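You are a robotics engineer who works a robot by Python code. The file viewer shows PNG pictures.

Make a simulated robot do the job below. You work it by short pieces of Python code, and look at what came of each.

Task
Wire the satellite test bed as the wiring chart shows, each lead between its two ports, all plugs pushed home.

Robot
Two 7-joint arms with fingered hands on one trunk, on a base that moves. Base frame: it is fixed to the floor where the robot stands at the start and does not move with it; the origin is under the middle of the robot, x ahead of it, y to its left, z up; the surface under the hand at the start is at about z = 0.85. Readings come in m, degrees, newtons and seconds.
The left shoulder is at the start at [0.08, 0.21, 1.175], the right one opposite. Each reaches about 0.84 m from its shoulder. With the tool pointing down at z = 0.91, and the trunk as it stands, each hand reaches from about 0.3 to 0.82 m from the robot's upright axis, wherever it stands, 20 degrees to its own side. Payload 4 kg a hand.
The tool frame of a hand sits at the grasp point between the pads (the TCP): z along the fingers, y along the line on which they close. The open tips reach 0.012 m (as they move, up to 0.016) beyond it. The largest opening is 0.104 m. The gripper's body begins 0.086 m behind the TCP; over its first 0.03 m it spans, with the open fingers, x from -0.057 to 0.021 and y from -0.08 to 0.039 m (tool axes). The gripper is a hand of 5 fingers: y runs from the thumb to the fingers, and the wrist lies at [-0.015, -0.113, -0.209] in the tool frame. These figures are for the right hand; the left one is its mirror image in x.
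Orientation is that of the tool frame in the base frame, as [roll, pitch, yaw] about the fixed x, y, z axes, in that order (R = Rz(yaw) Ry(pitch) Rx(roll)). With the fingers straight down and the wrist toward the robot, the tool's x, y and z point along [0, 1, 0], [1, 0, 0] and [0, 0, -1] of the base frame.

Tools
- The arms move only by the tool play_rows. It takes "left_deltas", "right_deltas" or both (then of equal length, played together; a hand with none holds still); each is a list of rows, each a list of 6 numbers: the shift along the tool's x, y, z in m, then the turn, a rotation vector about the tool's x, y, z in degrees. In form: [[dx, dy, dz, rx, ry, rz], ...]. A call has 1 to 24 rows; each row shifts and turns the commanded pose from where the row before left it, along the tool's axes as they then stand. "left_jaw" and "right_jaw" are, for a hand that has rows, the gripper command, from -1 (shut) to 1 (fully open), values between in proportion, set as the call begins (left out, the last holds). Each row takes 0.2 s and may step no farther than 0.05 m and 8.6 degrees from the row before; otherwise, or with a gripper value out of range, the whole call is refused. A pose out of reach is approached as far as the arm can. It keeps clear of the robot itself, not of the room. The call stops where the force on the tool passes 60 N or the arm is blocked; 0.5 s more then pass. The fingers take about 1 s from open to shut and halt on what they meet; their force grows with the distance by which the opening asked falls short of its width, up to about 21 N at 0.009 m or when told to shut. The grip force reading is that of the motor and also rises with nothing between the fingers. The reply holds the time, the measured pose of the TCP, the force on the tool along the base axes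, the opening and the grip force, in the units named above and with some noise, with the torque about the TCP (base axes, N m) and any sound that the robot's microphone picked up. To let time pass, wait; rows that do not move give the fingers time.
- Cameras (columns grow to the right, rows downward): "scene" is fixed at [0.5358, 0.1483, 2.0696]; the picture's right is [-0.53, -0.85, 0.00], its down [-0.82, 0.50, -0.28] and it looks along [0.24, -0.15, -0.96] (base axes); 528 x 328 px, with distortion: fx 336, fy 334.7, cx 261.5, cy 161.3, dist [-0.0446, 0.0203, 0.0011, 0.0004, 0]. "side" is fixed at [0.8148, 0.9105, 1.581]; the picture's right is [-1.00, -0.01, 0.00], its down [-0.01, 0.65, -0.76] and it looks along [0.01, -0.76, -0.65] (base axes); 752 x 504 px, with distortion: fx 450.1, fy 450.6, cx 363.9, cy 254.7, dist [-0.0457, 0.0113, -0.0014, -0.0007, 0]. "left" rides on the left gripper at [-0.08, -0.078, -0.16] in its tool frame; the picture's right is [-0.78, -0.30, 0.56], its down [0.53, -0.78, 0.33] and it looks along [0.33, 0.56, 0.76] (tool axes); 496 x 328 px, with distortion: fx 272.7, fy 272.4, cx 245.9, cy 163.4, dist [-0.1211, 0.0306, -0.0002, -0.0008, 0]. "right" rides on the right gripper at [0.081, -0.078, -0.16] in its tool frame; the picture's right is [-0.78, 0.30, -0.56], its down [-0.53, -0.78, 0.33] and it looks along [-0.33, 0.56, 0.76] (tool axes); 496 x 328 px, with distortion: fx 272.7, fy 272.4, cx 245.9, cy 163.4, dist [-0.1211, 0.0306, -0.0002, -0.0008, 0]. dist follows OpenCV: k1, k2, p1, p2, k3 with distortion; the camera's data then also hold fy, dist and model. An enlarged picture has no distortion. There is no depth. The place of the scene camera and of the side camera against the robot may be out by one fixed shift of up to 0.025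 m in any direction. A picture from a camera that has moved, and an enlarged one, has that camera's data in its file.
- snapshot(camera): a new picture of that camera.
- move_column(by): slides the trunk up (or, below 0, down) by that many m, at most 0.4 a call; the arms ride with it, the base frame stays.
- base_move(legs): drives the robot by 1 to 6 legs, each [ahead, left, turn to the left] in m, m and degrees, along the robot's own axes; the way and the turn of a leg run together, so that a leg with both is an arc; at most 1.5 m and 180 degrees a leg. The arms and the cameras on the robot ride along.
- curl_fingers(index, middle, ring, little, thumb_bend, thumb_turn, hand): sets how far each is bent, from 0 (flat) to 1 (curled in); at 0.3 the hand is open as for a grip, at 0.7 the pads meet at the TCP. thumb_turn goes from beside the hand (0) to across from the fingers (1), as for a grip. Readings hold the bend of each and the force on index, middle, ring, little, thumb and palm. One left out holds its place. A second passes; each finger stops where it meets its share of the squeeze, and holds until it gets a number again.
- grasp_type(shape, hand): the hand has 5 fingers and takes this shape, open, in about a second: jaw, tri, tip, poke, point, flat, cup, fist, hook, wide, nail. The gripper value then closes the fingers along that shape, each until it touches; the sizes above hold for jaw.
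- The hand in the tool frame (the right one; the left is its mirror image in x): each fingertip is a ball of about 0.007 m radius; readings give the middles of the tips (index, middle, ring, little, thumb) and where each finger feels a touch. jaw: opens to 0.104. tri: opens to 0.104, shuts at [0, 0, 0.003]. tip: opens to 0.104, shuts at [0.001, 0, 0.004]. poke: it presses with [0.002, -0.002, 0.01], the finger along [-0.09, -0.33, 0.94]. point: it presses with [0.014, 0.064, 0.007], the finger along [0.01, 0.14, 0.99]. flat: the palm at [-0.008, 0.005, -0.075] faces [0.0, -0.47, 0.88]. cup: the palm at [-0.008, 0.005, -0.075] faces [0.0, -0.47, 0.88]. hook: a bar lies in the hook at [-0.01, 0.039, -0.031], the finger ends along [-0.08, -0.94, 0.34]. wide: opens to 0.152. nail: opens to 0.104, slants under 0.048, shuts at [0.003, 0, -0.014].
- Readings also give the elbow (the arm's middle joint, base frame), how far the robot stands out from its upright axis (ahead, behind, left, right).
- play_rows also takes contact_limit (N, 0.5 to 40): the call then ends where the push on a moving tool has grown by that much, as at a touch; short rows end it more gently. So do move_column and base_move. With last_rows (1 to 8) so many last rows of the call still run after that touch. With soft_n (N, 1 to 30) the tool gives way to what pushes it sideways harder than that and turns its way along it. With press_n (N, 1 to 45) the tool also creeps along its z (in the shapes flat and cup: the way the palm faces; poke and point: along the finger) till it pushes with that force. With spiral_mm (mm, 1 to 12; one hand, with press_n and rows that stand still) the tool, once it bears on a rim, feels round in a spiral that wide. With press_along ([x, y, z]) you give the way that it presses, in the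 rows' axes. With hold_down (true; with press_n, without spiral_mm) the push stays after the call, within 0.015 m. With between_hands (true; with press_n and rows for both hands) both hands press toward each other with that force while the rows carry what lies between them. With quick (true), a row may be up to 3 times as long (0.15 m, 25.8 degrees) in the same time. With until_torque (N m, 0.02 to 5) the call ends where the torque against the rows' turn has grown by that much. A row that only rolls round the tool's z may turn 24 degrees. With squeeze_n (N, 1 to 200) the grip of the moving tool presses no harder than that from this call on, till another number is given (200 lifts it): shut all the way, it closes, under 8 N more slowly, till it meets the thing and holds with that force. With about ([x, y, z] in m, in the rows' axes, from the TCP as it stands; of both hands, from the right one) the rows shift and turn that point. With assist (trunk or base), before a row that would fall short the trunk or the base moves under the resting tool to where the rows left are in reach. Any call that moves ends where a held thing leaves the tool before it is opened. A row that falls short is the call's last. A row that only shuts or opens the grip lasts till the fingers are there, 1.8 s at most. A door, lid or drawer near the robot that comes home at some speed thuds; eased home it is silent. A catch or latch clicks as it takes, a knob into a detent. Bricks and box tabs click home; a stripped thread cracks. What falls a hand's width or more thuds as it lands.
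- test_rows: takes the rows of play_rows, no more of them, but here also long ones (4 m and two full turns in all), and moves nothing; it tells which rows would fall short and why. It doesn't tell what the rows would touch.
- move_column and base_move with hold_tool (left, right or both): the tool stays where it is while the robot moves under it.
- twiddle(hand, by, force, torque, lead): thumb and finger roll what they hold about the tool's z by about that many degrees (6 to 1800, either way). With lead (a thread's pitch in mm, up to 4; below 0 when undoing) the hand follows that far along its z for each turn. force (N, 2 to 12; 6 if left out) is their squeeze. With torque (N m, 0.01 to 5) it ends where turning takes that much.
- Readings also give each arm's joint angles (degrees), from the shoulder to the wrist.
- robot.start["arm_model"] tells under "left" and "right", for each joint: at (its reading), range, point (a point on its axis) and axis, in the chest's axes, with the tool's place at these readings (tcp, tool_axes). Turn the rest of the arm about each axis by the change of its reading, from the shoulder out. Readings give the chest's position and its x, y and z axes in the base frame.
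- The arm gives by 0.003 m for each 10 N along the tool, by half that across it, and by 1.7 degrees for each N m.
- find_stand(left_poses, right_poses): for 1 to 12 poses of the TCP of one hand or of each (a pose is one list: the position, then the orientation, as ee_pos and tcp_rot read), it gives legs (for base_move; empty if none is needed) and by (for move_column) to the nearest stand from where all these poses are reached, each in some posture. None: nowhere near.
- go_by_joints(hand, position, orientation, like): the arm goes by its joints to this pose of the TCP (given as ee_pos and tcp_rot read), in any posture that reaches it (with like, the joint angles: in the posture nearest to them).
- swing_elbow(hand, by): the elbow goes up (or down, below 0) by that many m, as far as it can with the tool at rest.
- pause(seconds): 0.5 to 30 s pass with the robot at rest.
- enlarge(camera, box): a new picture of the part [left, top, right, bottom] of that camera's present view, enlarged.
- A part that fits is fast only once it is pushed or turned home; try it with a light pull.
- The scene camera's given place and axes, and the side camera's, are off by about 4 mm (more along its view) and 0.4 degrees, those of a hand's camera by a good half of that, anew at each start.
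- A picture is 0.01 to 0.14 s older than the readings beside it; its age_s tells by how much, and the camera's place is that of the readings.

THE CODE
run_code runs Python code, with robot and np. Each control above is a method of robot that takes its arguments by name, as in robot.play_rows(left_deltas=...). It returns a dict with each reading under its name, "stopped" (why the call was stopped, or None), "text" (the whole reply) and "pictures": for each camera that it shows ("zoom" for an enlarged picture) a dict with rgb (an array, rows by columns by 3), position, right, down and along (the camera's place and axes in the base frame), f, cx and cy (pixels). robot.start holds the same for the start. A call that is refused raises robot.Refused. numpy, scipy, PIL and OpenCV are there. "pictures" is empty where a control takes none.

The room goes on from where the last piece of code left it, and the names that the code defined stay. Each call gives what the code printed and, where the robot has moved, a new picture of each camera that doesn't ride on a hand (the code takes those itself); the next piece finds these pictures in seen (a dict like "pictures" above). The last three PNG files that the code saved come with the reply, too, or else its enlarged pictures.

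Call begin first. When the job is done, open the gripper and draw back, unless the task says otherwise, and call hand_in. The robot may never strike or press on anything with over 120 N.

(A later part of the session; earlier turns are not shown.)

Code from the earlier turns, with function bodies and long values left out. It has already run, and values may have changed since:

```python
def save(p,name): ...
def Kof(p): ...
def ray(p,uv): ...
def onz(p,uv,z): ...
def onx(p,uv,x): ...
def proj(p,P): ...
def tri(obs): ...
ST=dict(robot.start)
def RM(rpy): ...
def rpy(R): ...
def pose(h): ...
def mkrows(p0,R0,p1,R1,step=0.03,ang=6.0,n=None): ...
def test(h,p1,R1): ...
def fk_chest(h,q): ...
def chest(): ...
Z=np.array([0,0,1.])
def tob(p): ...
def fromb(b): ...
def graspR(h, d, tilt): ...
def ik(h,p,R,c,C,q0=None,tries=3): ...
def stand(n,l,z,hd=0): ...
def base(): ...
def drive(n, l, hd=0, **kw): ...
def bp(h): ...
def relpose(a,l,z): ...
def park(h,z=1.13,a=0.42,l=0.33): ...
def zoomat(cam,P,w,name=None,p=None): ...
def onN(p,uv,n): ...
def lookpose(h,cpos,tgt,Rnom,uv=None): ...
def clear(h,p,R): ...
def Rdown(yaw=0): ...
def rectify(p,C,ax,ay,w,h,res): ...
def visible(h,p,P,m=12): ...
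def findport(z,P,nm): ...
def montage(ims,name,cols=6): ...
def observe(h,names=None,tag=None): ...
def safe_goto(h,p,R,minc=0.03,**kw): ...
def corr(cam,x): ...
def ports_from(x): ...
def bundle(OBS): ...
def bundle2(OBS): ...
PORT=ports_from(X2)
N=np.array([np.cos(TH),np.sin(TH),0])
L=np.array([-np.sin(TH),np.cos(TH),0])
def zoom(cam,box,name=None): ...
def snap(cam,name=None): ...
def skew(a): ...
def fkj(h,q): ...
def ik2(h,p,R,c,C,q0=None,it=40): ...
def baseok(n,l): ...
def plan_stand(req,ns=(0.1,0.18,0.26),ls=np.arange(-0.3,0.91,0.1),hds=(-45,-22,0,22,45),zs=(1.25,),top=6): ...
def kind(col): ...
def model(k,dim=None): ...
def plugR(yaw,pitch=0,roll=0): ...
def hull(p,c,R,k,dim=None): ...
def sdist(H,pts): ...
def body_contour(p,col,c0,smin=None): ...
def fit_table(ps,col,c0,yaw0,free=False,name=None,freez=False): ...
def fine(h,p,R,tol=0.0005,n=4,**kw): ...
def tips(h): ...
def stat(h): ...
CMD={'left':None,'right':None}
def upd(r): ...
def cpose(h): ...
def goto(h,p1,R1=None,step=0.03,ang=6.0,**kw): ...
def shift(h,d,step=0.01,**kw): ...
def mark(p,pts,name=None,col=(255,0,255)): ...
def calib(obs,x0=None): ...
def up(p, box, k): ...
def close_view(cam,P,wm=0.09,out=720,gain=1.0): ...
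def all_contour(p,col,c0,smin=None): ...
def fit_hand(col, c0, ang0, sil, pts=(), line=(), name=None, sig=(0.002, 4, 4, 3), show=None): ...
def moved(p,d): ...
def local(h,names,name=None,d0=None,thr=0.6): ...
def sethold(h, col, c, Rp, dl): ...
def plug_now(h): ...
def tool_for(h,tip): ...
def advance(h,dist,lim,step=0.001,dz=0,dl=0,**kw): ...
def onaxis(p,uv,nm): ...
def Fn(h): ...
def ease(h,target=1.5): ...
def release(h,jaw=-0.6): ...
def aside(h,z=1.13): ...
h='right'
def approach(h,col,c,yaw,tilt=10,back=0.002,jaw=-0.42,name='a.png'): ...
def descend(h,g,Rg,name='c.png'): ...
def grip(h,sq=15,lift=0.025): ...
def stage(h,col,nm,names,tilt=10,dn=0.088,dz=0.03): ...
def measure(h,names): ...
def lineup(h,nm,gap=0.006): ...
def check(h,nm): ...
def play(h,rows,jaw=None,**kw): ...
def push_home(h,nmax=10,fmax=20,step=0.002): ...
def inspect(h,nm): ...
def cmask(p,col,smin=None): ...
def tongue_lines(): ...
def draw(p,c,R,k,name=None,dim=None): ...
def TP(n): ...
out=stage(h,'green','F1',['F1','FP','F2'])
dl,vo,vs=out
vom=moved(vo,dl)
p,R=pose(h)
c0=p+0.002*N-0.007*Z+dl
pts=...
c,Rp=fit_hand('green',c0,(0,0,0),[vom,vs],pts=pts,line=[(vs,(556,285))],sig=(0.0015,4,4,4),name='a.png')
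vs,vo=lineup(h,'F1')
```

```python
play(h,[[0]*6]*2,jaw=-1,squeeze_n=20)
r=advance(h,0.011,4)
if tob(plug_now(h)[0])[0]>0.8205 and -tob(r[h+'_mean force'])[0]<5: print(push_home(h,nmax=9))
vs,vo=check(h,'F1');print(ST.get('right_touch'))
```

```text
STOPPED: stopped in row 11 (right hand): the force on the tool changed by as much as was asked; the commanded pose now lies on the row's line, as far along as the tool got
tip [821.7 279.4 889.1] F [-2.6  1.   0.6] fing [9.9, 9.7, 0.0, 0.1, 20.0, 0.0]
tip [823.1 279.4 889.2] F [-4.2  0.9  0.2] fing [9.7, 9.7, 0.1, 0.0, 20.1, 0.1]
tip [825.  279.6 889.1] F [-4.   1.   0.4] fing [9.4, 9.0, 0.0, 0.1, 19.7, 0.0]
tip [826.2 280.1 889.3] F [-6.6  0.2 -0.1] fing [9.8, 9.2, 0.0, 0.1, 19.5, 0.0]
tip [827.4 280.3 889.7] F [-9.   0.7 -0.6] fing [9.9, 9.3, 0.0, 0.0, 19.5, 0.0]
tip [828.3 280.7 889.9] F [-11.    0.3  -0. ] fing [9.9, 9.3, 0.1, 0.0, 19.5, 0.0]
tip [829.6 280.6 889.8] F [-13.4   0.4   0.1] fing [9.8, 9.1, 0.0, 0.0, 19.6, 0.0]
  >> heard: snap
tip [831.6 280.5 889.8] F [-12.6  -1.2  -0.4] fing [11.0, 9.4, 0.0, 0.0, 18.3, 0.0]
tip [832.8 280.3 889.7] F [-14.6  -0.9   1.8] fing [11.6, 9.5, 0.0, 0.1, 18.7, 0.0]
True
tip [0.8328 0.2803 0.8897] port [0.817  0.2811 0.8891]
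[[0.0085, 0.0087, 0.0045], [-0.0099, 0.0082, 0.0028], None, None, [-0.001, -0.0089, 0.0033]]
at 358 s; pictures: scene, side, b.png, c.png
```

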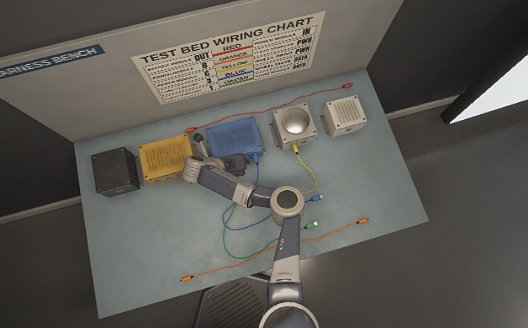

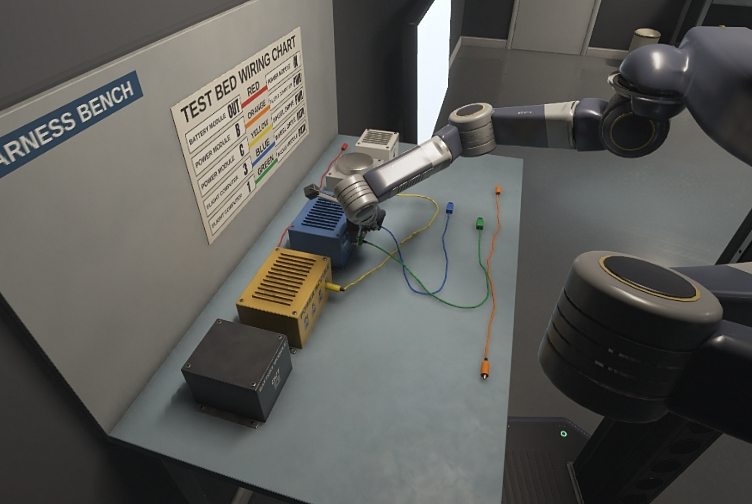

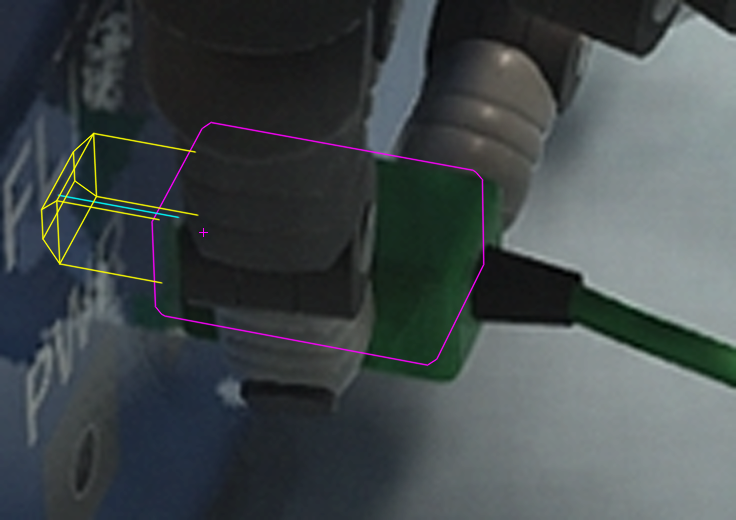

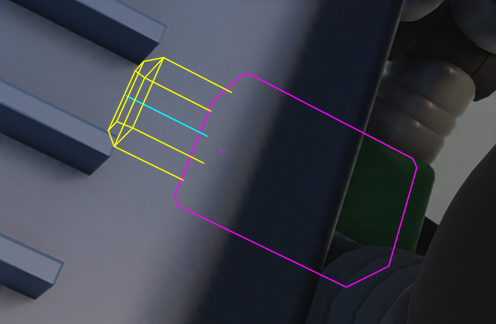

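```python
ease(h);release(h,jaw=-0.52);inspect(h,'F1')
shift(h,[-0.04,0,0.06],step=0.02)
def seat(nm,col,name='c.png'):
    k=kind(col);c0=PORT[nm]-0.015*N
    v=close_view('side',c0,wm=0.07,gain=1.3);draw(v,c0,plugR(0),k,name)
seat('F1','green')
```

```text
F [-15.2  -1.4   1. ] [803.5 280.2 896.5]
  F [-10.5  -0.7  -0.5] [803.1 280.1 896.6]
  F [-6.1  0.3 -1.1] [802.6 280.  896.7]
  F [-3.1  0.3 -1.5] [801.9 280.7 895.6]
  F [-1.1  0.6 -1.9] [801.7 280.7 895.5]
  F [ 1.   2.2 -1.2] [801.3 280.6 896.5]
open 0.0252 [0.0, 0.0, 0.0, 0.0, 0.0, 0.0] [-0.1  0.2  0.2]
at 371 s; pictures: scene, side, a.png, b.png, c.png
```

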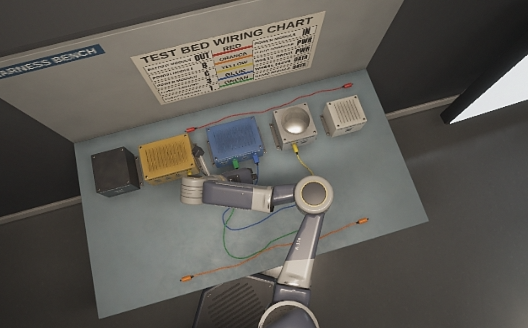

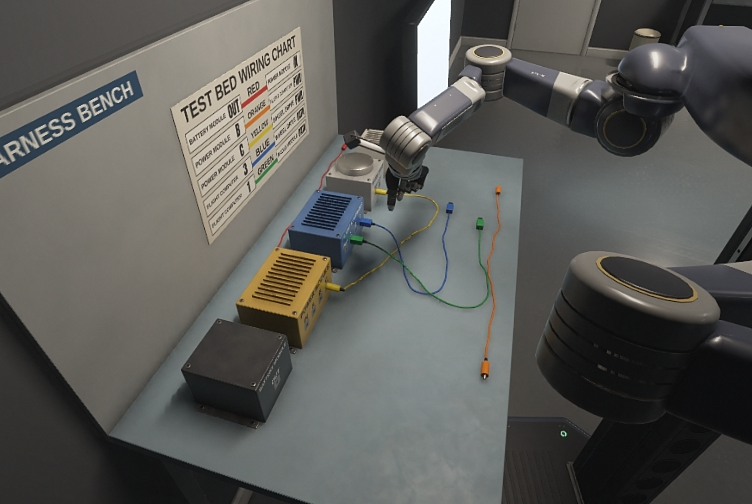

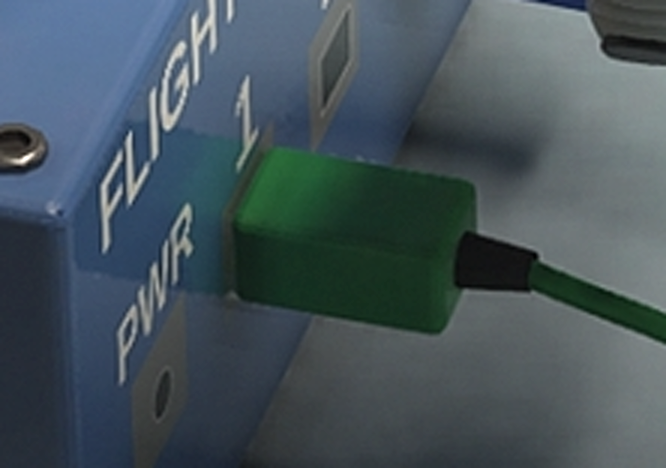

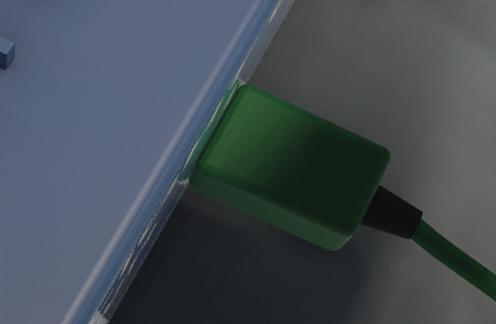

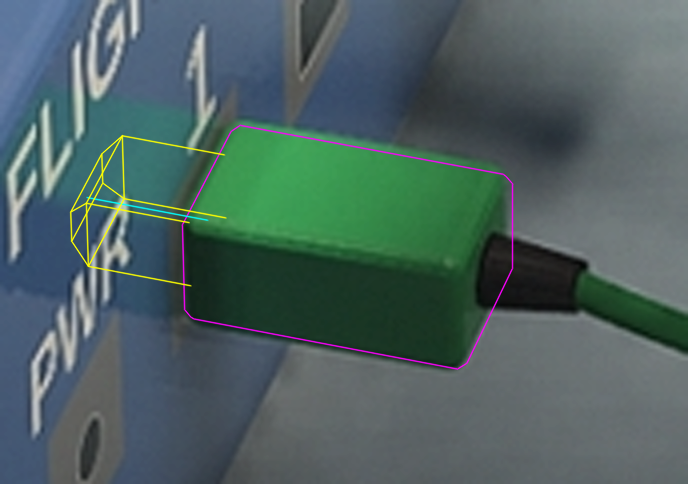

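```python
park('right',l=0.30,z=1.1)
drive(0.06,0.42,0)
park('left',l=0.25,z=1.1)
drive(0.07,-0.18,0)
drive(0.1,-0.19,-30)
h='left'
v=close_view('scene',fromb([0.61,0.03,0.856]),wm=0.1)
c,yaw=fit_table([v],'blue',fromb([0.61,0.03,0.856]),-90)
d=plugR(yaw)[:,0];Rg=graspR(h,d,10)
play(h,[[0]*6],jaw=-0.36)
print(test(h,c+0.008*Z,Rg)[:100])
if safe_goto(h,c+0.07*Z-0.03*d,Rg):
    play(h,[[0]*6]*2);stat(h)
    c,yaw,g,Rg=approach(h,'blue',c,yaw,jaw=-0.36,back=0.003)
    z=descend(h,g,Rg)
```

```text
base [0.062 0.423 0.138]
base [ 0.063 -0.186 -0.962]
base [  0.102  -0.189 -28.962]
blue fit [610.2  33.9 -87.6] rms 0.49
every row is in reach
left fingertips at the last pose, as now bent (base frame): [[0.616, -0.15, 0.
left tcp [0.6086 0.0628 0.9276] F [-0.5  0.6  0.2] open 0.0333 grip 0.0 [0.0, 0.1, 0.0, 0.0, 0.0, 0.0] q [  5.  78. 111. 114. -34. -89. -94.]
blue fit [609.3  34.2 -88.1] rms 0.18
blue fit [609.2  34.9 -88.7] rms 0.98
STOPPED: stopped in row 8 (left hand): the force on the tool changed by as much as was asked; the commanded pose now lies on the row's line, as far along as the tool got
left tcp [0.6106 0.0368 0.8629] F [-0.3  0.   1.3] open 0.034 grip 0.1 [0.1, 0.9, 0.0, 0.0, 0.0, 0.0] q [  1.  71. 122. 109. -22. -81. -97.]
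[[0.6335 0.0281 0.861 ]
 [0.6346 0.0455 0.8575]
 [0.5871 0.036  0.8602]] [None, [0.0138, 0.021, 0.0118], None, None, None]
at 398 s; pictures: scene, side, a.png, b.png, c.png
```

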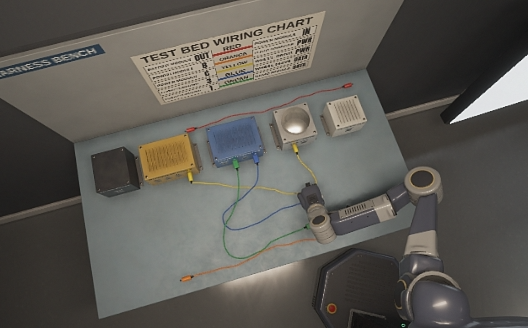

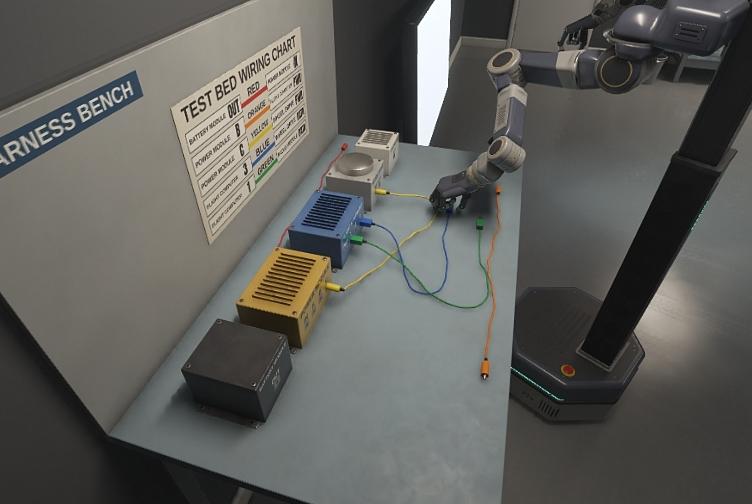

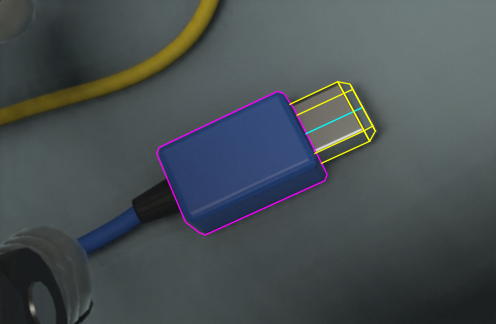

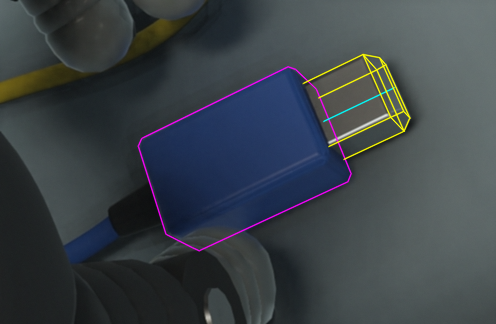

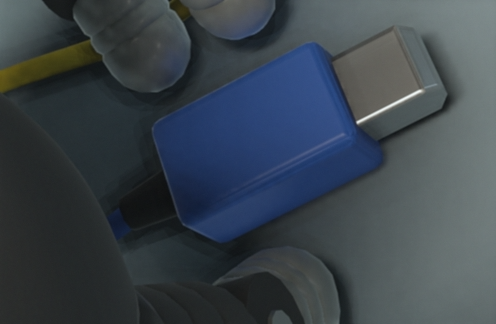

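```python
shift(h,[0,0,-0.0012]);print(Fn(h),ST['left_finger forces'])
z,z2=grip(h)
```

```text
[0.3664 1.0418 3.53  ] [0.0, 3.3, 0.0, 0.1, 0.1, 0.0]
left tcp [0.6098 0.0382 0.8614] F [ 0.8 -0.7  1.4] open 0.0148 grip 15.4 [7.5, 7.2, 0.0, 0.0, 13.1, 0.1] q [  0.  71. 122. 109. -22. -81. -97.]
[[-0.0078, 0.008, 0.0038], [0.0095, 0.008, 0.0039], None, None, [0.0001, -0.01, 0.0027]]
left tcp [0.6099 0.0383 0.8881] F [ 0.4 -0.8 -0.4] open 0.0145 grip 10.8 [5.6, 4.2, 0.0, 0.1, 9.8, 0.1] q [ -0.  73. 118. 112. -25. -84. -96.]
[[-0.0087, 0.0058, 0.0039], [0.0096, 0.0077, 0.0023], None, None, [-0.0004, -0.0097, 0.0027]]
at 404 s; pictures: scene, side, a.png, b.png, c.png
```

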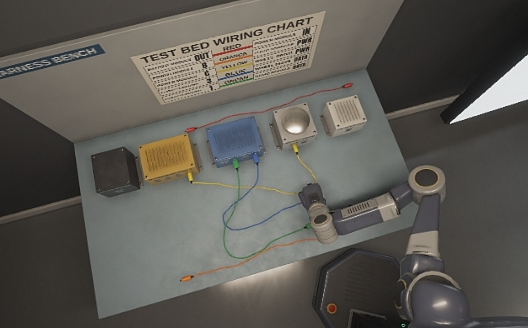

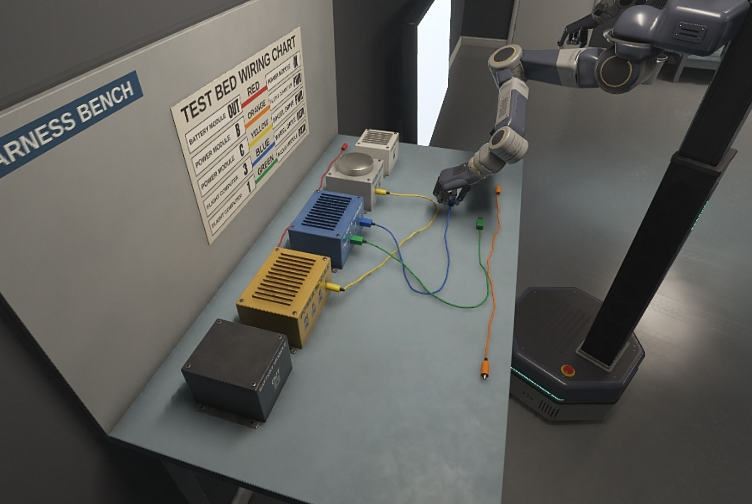

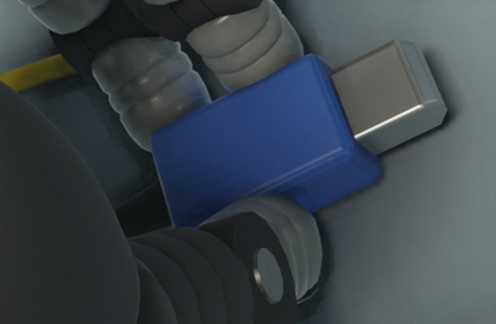

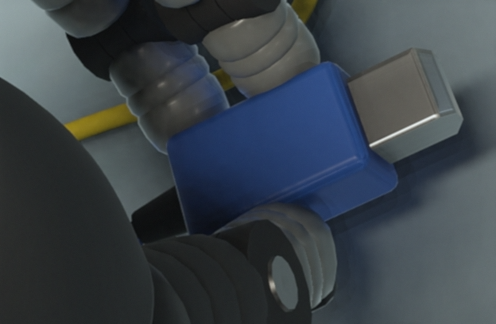

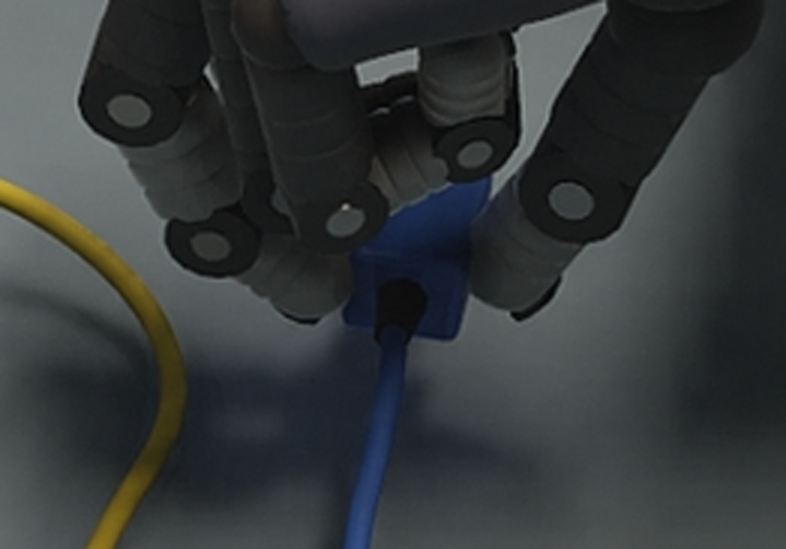

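```python
v=close_view('side',pose(h)[0]-0.01*Z,wm=0.12)
def onL(p,uv,l):
    o,v_=ray(p,uv);return o+v_*(l-o@L)/(v_@L)
b=bp(h);print(b)
back=tob(onL(v,(402,298),b[1]+0.012));print('plug back centre',back)
for nm,uv,dl_ in[('mid DIP',(210,245),0.017),('mid DIP edge',(166,245),0.017),('mid PIP',(128,110),0.021),('thumb IP',(570,200),0.010),('thumb edge',(620,200),0.010),('nail',(290,318),0.009)]:
    print(nm,((tob(onL(v,uv,b[1]+dl_))-back)*1000).round(1))
```

```text
[0.6099 0.0383 0.8881]
plug back centre [0.6076 0.0503 0.8825]
mid DIP [29.2  5.   7.2]
mid DIP edge [35.8  5.   5.9]
mid PIP [43.5  9.  31.1]
thumb IP [-22.3  -2.   20.6]
thumb edge [-29.5  -2.   22. ]
nail [16.5 -3.  -8.8]
at 404 s; pictures: 772_zoom.png
```

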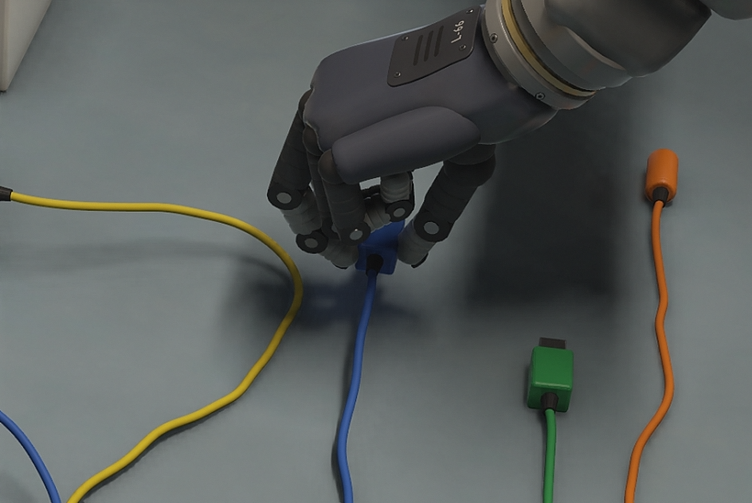

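```python
shift(h,[0,-0.03,0.03])
R1=graspR(h,plugR(12)[:,0],10);p1=fromb([0.715,-0.045,0.90])
if safe_goto(h,p1,R1,minc=0.015,step=0.02,ang=5):
    stat(h)
    goto(h,[p1[0],p1[1],0.872],R1,step=0.005,contact_limit=3)
    goto(h,[p1[0],p1[1],0.857],R1,step=0.0015,contact_limit=2.0);stat(h)
    zoomat(h,pose(h)[0]-0.006*Z,130,'a.png')
```

```text
left tcp [ 0.7136 -0.0462  0.8991] F [ 0.5 -0.6 -0.7] open 0.014 grip 10.4 [4.5, 4.5, 0.0, 0.1, 9.1, 0.1] q [-12.  99. 140.  74.   8.  47. -55.]
STOPPED: stopped in row 9 (left hand): the force on the tool changed by as much as was asked; the commanded pose now lies on the row's line, as far along as the tool got
left tcp [ 0.7147 -0.0448  0.863 ] F [0.9 0.1 1.5] open 0.0136 grip 11.6 [5.0, 5.8, 0.0, 0.0, 10.4, 0.0] q [-16.  89. 130.  70.  26.  48. -63.]
at 414 s; pictures: scene, side, a.png
```

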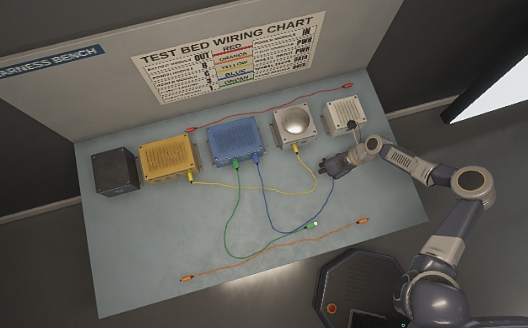

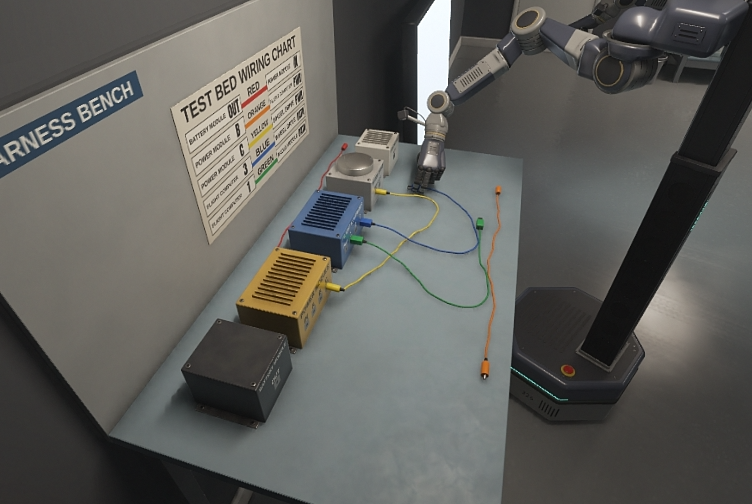

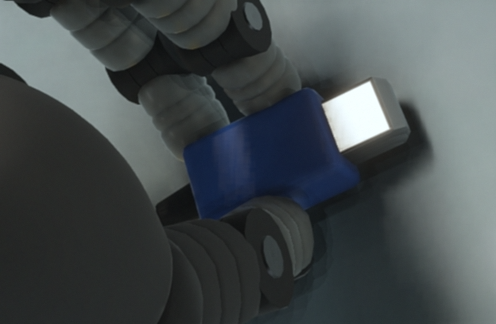

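```python
play(h,[[0]*6],jaw=-0.4);play(h,[[0]*6]*2)
shift(h,[0,0,0.06],step=0.01);play(h,[[0]*6])
c=fromb([0.717,-0.045,0.856]);z=zoomat(h,c,120);c,yaw=fit_table([z],'blue',c,12,name='a.png')
shift(h,[-0.03,0,0.08],step=0.02)
print(test(h,relpose(0.42,0.25,1.1),RM([180,0,90+ST['robot x, y, heading'][2]]))[:300])
park('left',l=0.25,z=1.1);stat('left')
```

```text
blue fit [721.4 -48.2   2. ] rms 1.06
left hand would fall short: row 9, 10, 11, 12 (row 9: joint 6, 7 at its end (1 is at the shoulder); short by 0.015 m and 10.0 degrees; another posture of the arm reaches the last pose; with assist the robot looks for a place from which the rows are in reach)
left fingertips at the last pose, as now 
goto err [ 0.0352  0.0474 -0.0201] 47.37544888932064
left tcp [ 0.6254 -0.1254  1.0799] F [-0.9  0.4 -0.1] open 0.0303 grip 0.1 [0.0, 0.0, 0.0, 0.0, 0.1, 0.0] q [ -15.   38.   24.  124.  140.  115. -173.]
at 426 s; pictures: scene, side, a.png
```

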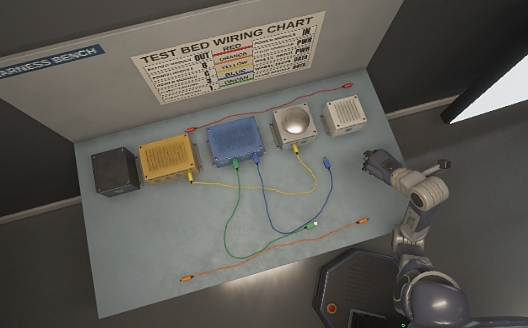

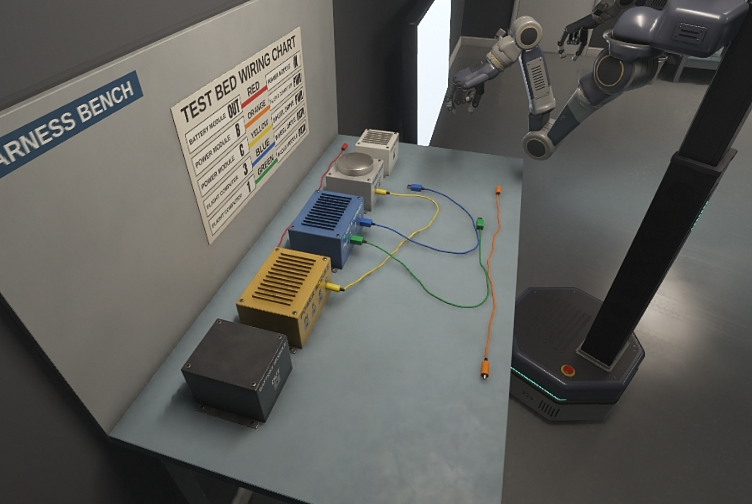

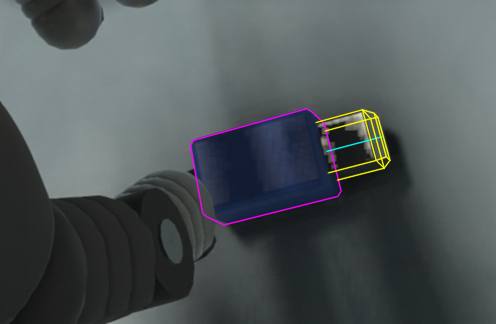

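```python
drive(-0.25,0.1,-29)
drive(-0.25,0.1,0)
def rejoint(h,p,R,like):
    r=upd(robot.go_by_joints(hand=h,position=[float(x) for x in p],orientation=[float(x) for x in rpy(R)],like=like));CMD[h]=None
    if r['stopped']: print(r['stopped'])
    stat(h)
hd=ST['robot x, y, heading'][2]
rejoint('left',relpose(0.5,0.28,1.12),RM([180,0,90+hd]),[-20,85,60,95,-50,-100,-60])
aside('left')
stat('left')
```

```text
base [ -0.245   0.104 -29.662]
base [-0.25   0.098  1.138]
left tcp [0.2446 0.3887 1.1206] F [ 0.5 -0.3  0.5] open 0.0303 grip 0.1 [0.0, 0.0, 0.1, 0.0, 0.0, 0.1] q [-36.  91.  73. 107. -61. -92. -66.]
left tcp [-0.0915  0.6783  1.1305] F [-0.4  0.5  0.3] open 0.0303 grip 0.1 [0.0, 0.0, 0.1, 0.0, 0.0, 0.0] q [ 28. 100.  76. 114. -68. -93. -80.]
at 441 s; pictures: scene, side
```

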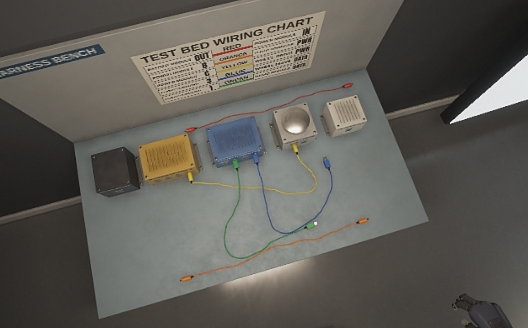

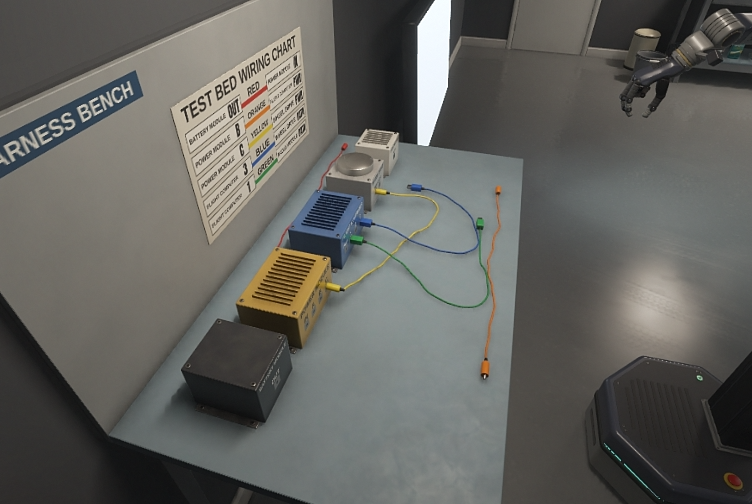

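```python
drive(0.16,0.20,15)
h='right'
v=close_view('scene',c,wm=0.1)
c,yaw=fit_table([v],'blue',c,0)
d=plugR(yaw)[:,0];Rg=graspR(h,d,10)
play(h,[[0]*6],jaw=-0.36)
print(test(h,c+0.008*Z,Rg)[:100])
if safe_goto(h,c+0.07*Z-0.02*d,Rg):
    play(h,[[0]*6]*2);stat(h)
    c,yaw,g,Rg=approach(h,'blue',c,yaw,jaw=-0.36,back=0.003)
    z=descend(h,g,Rg)
```

```text
base [ 0.149  0.196 14.738]
Traceback (most recent call last):
  File "code72", line 5, in <module>
    c,yaw=fit_table([v],'blue',c,0)
          ~~~~~~~~~^^^^^^^^^^^^^^^^
  File "code19", line 47, in fit_table
    k=kind(col);data=[body_contour(p,col,c0) for p in ps]
                      ~~~~~~~~~~~~^^^^^^^^^^
  File "code19", line 33, in body_contour
    i=1+np.argmin([np.linalg.norm(ce[j]-u)-0.5*np.sqrt(st[j,4]) for j in range(1,n)])
        ~~~~~~~~~^^^^^^^^^^^^^^^^^^^^^^^^^^^^^^^^^^^^^^^^^^^^^^^^^^^^^^^^^^^^^^^^^^^^
ValueError: attempt to get argmin of an empty sequence
at 445 s; pictures: scene, side, 800_zoom.png
```

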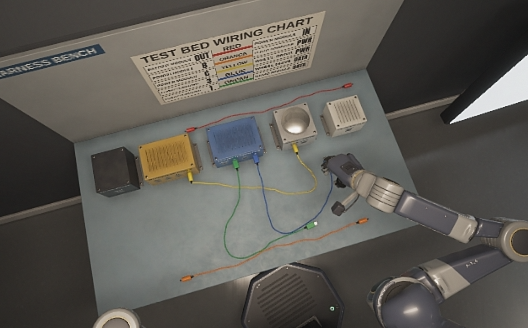

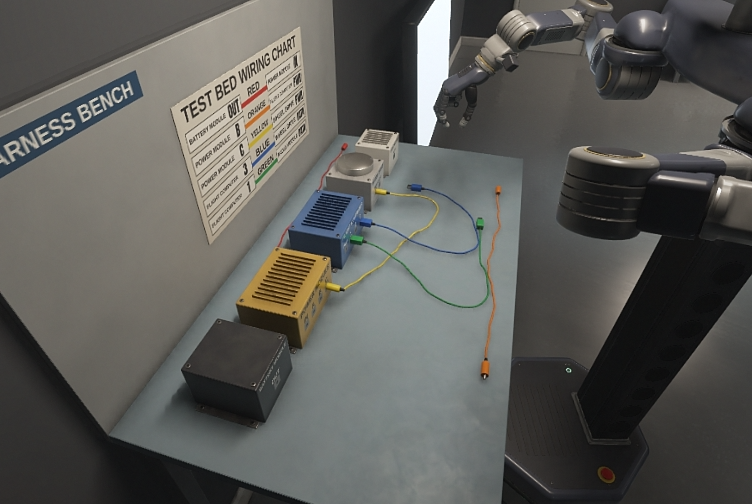

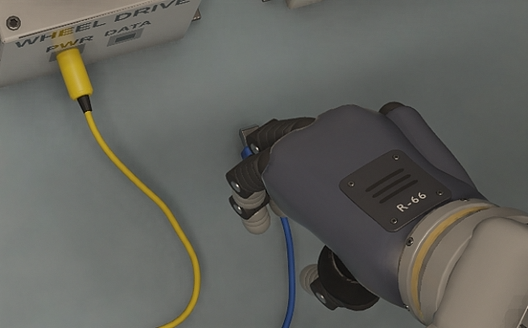

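```python
c=fromb([0.7214,-0.0482,0.8555]);yaw=4
d=plugR(yaw)[:,0];Rg=graspR(h,d,10)
play(h,[[0]*6],jaw=-0.36)
print(test(h,c+0.008*Z,Rg)[:100])
if safe_goto(h,c+0.07*Z-0.03*d,Rg):
    play(h,[[0]*6]*2);stat(h)
    c,yaw,g,Rg=approach(h,'blue',c,yaw,jaw=-0.36,back=0.003)
    z=descend(h,g,Rg)
```

```text
every row is in reach
right fingertips at the last pose, as now bent (base frame): [[0.684, -0.27, 0
right tcp [ 0.6939 -0.0511  0.9269] F [-0.7 -0.5  0.9] open 0.0311 grip 0.1 [0.0, 0.2, 0.0, 0.0, 0.0, 0.0] q [  59.   71.  -99.   95.   40. -106.  141.]
blue fit [722.4 -46.5   2.1] rms 0.13
blue fit [722.7 -47.8   3.3] rms 0.73
STOPPED: stopped in row 7 (right hand): the force on the tool changed by as much as was asked; the commanded pose now lies on the row's line, as far along as the tool got
right tcp [ 0.7193 -0.0459  0.8638] F [ 0.1 -0.4  1.6] open 0.0313 grip 0.1 [0.0, 1.0, 0.2, 0.0, 0.0, 0.0] q [  53.   66. -102.   82.   35.  -98.  142.]
[[ 0.7292 -0.0689  0.8614]
 [ 0.7124 -0.0698  0.8584]
 [ 0.7187 -0.0222  0.8613]] [None, [-0.0142, 0.0225, 0.0127], None, None, None]
at 456 s; pictures: scene, side, a.png, b.png, c.png
```

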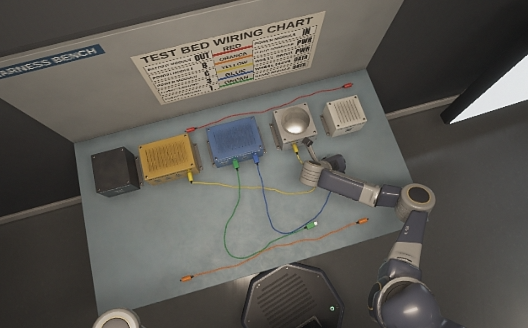

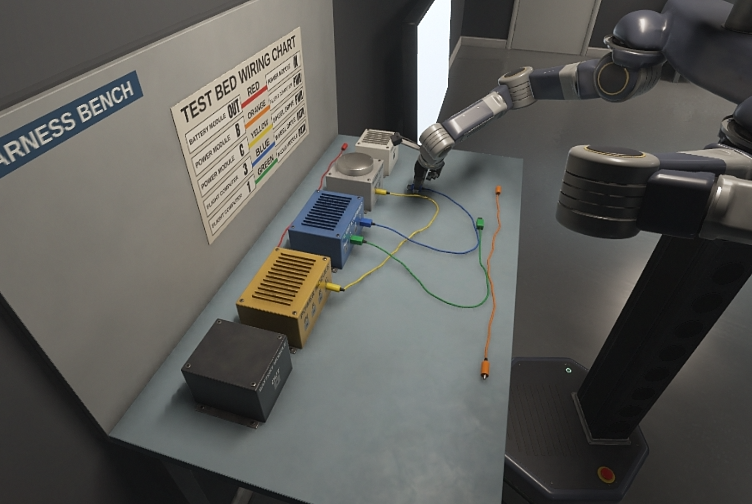

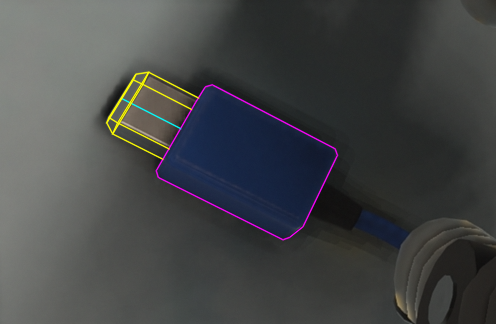

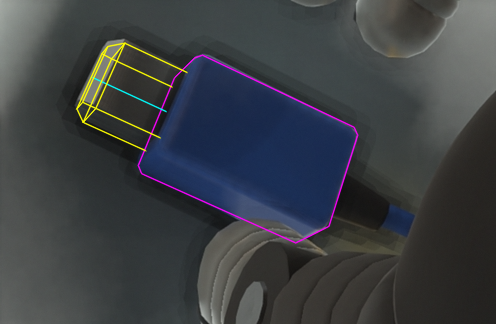

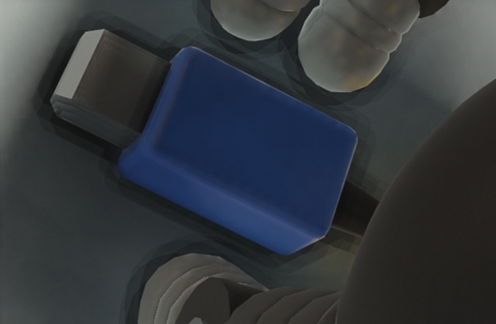

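```python
shift(h,[0,0,-0.0012]);print(Fn(h),ST['right_finger forces'])
z,z2=grip(h)
if ST[h+'_opening']>0.011:
    shift(h,[0,0,0.03])
    out=stage(h,'blue','WD',['WD'])
```

```text
[-0.1124 -0.1156  1.1   ] [0.0, 1.4, 0.1, 0.0, 0.1, 0.0]
right tcp [ 0.7192 -0.0458  0.8635] F [ 0.8 -0.5 -0.3] open 0.0124 grip 15.4 [8.0, 6.9, 0.0, 0.0, 14.2, 0.0] q [  54.   66. -103.   82.   35.  -98.  142.]
[[0.0089, 0.0067, 0.0046], [-0.0099, 0.0082, 0.0038], None, None, [-0.0001, -0.01, 0.0031]]
right tcp [ 0.7202 -0.047   0.8878] F [ 0.  -0.5 -0.3] open 0.0124 grip 15.0 [8.0, 6.1, 0.0, 0.0, 14.1, 0.0] q [  54.   68. -100.   84.   37. -100.  141.]
[[0.0088, 0.0063, 0.0042], [-0.0096, 0.0079, 0.0017], None, None, [-0.0004, -0.0102, 0.0031]]
every row is in reach
right fingertips at the last pose, as now bent (base frame): [[0.71, -0.198, 0.917], [0.693, -0.194, 0.915], [0.671, -0.17, 0.98
every row is in reach
right fingertips at the last pose, as now bent (base frame): [[0.783, -0.218, 0.895], [0.766, -0.215, 0.893], [0.744, -0.19, 0.9
right tcp [0.7287 0.0176 0.9199] F [-1.5 -0.  -0.5] open 0.0126 grip 14.9 [8.4, 5.7, 0.0, 0.1, 14.2, 0.1] q [  42.   69.  -94.   81.   41. -109.  146.]
right offset [-0.1 -0.1  0. ] ['WD'] [ 0. -0.]
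at 465 s; pictures: scene, side, c.png, b.png, a.png
```

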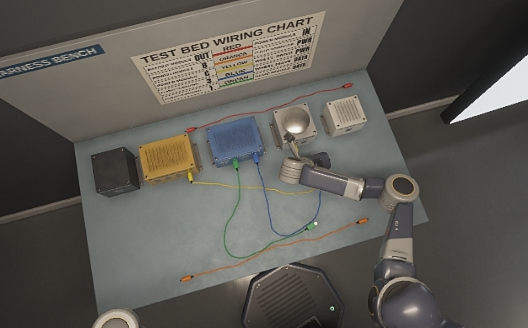

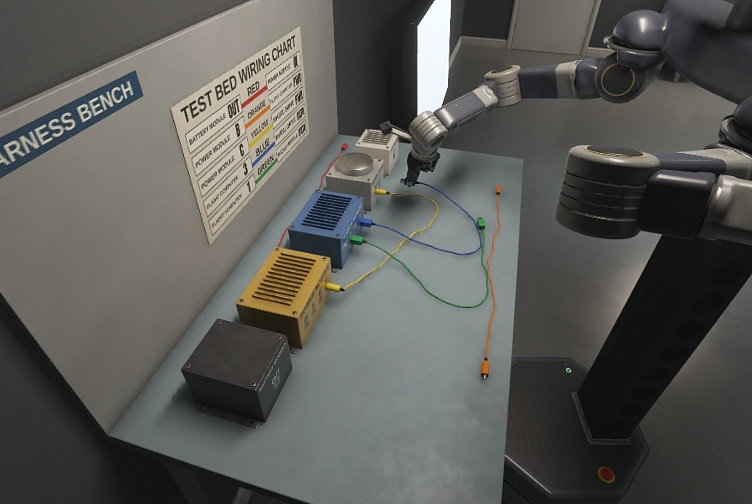

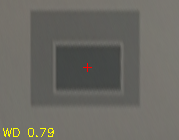

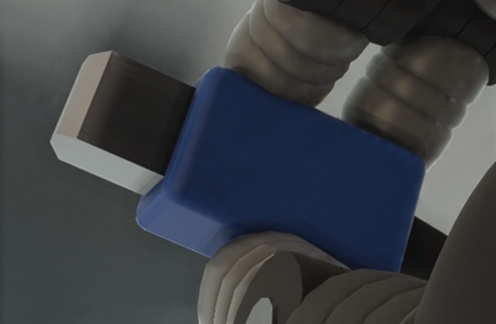

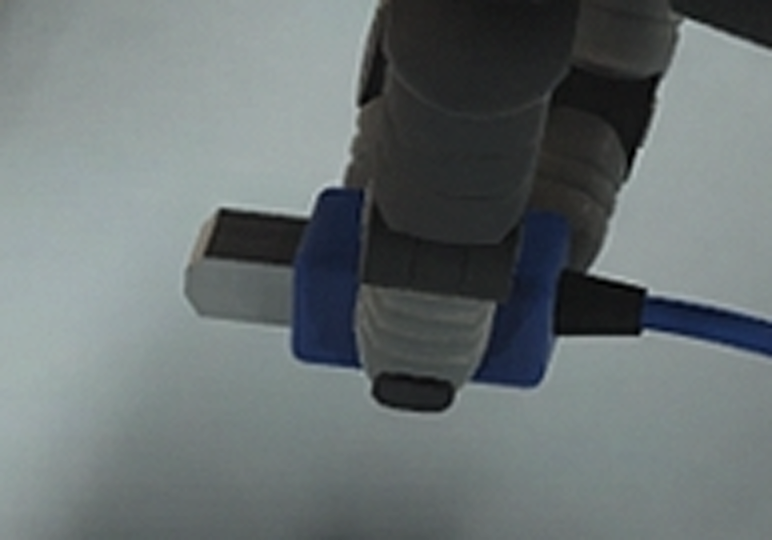

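```python
dl,vo,vs=out;vom=moved(vo,dl)
p,R=pose(h);c0=p+0.003*N-0.007*Z+dl
pts=[(vom,TP(n),uv) for n,uv in[('TR',(112,50)),('TL',(78,138)),('BL',(57,159)),('tipTL',(56,132)),('tipBL',(50,142))]]+[(vs,TP(n),uv) for n,uv in[('TR',(219,208)),('TL',(204,257)),('BL',(200,316)),('tipTL',(186,268)),('tipBL',(184,296))]]
c,Rp=fit_hand('blue',c0,(0,0,0),[vom,vs],pts=pts,line=[(vs,(645,312))],sig=(0.0015,4,4,4),name='a.png')
sethold(h,'blue',c,Rp,dl);CMD[h]=pose(h)
vs,vo=lineup(h,'WD')
```

```text
dx [-2.1  1.2  0.3  3.5 -0.1 -0. ] ypr [ 3.5 -0.1 -0. ] tip [0.7574 0.0204 0.9132]
right tcp [0.782  0.0166 0.8963] F [ 0.8 -0.8 -0.1] open 0.0122 grip 14.9 [7.8, 5.5, 0.0, 0.0, 13.3, 0.0] q [  33.   69.  -91.   62.   41. -102.  142.]
tip [0.8109 0.0178 0.8892] port [0.817  0.0181 0.8891]
at 468 s; pictures: scene, side, a.png, b.png, c.png
```

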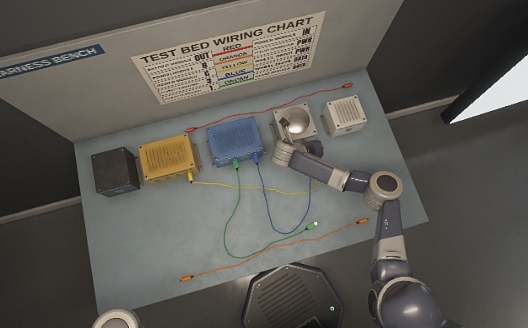

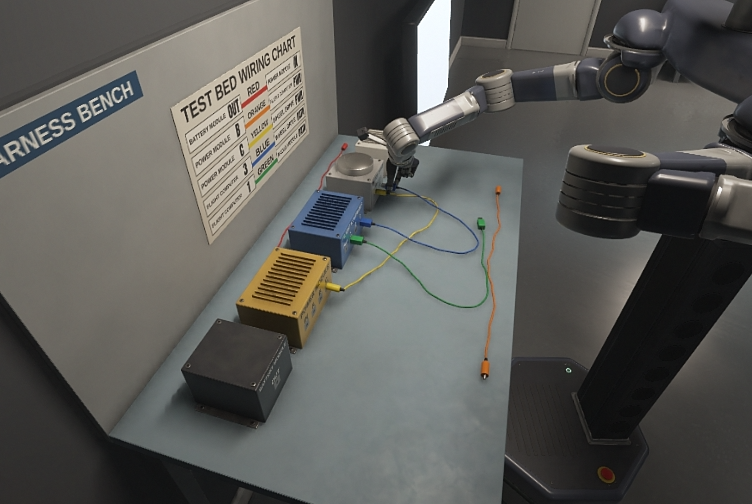

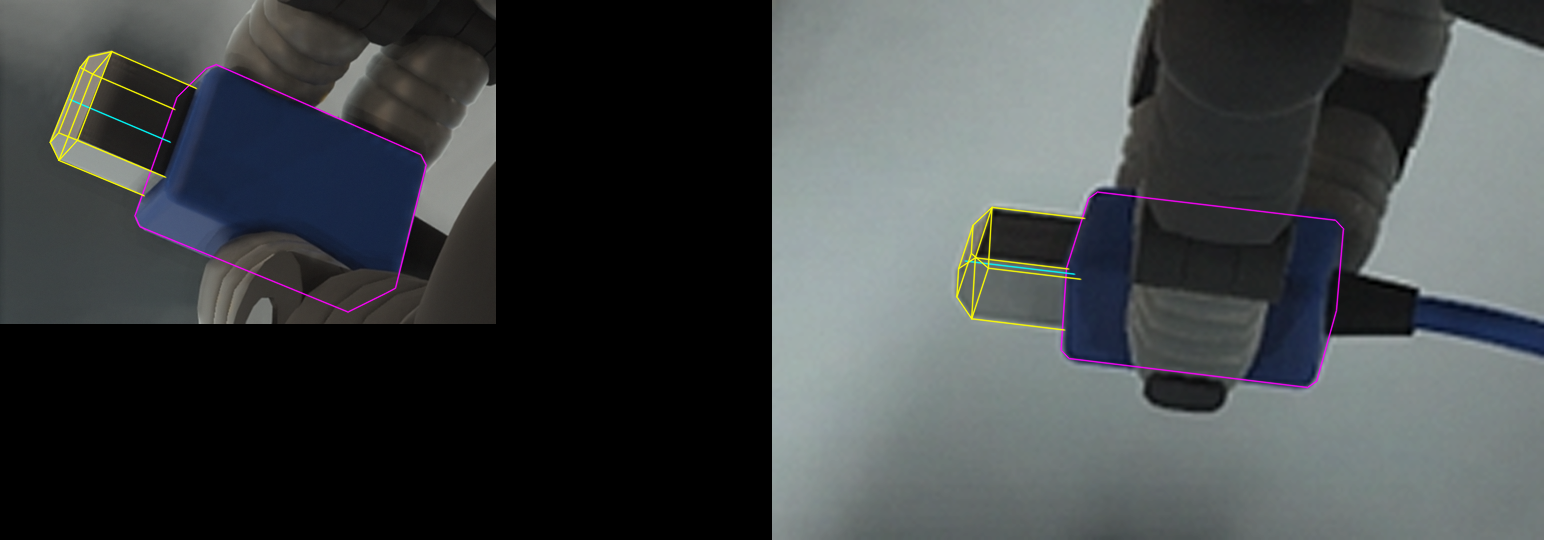

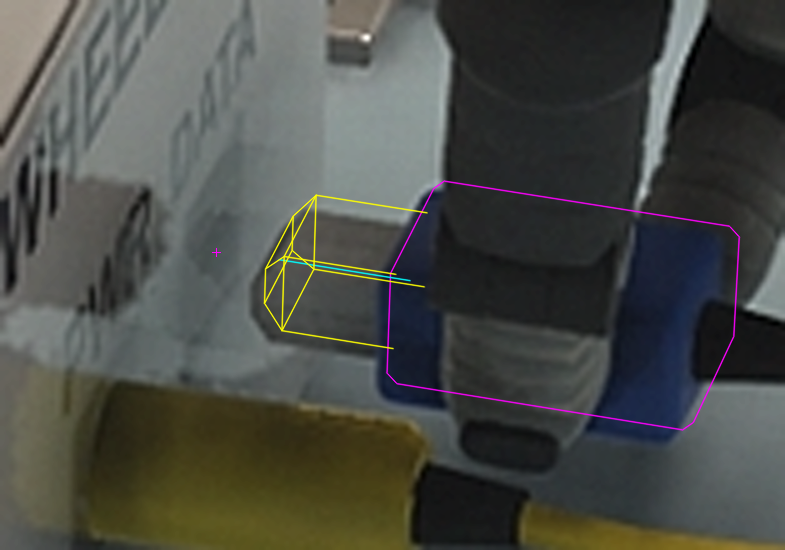

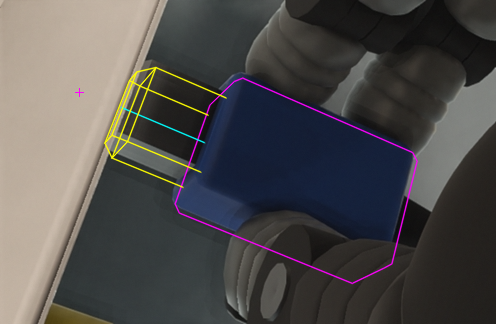

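```python
play(h,[[0]*6]*2,jaw=-1,squeeze_n=20)
shift(h,[0.001,-0.0008,0.0008])
r=advance(h,0.009,4)
if tob(plug_now(h)[0])[0]>0.8195 and -tob(r[h+'_mean force'])[0]<5: print(push_home(h,nmax=9))
vs,vo=check(h,'WD');print(ST.get('right_touch'))
```

```text
STOPPED: stopped in row 9 (right hand): the force on the tool changed by as much as was asked; the commanded pose now lies on the row's line, as far along as the tool got
tip [816.4  16.9 889.9] F [-2.9  0.2 -0.2] fing [10.7, 8.9, 0.1, 0.1, 19.5, 0.0]
tip [0.8164 0.0169 0.8899] port [0.817  0.0181 0.8891]
[[0.009, 0.0061, 0.0041], [-0.0092, 0.0087, 0.003], None, None, [0.0, -0.0106, 0.0033]]
at 472 s; pictures: scene, side, b.png, c.png
```

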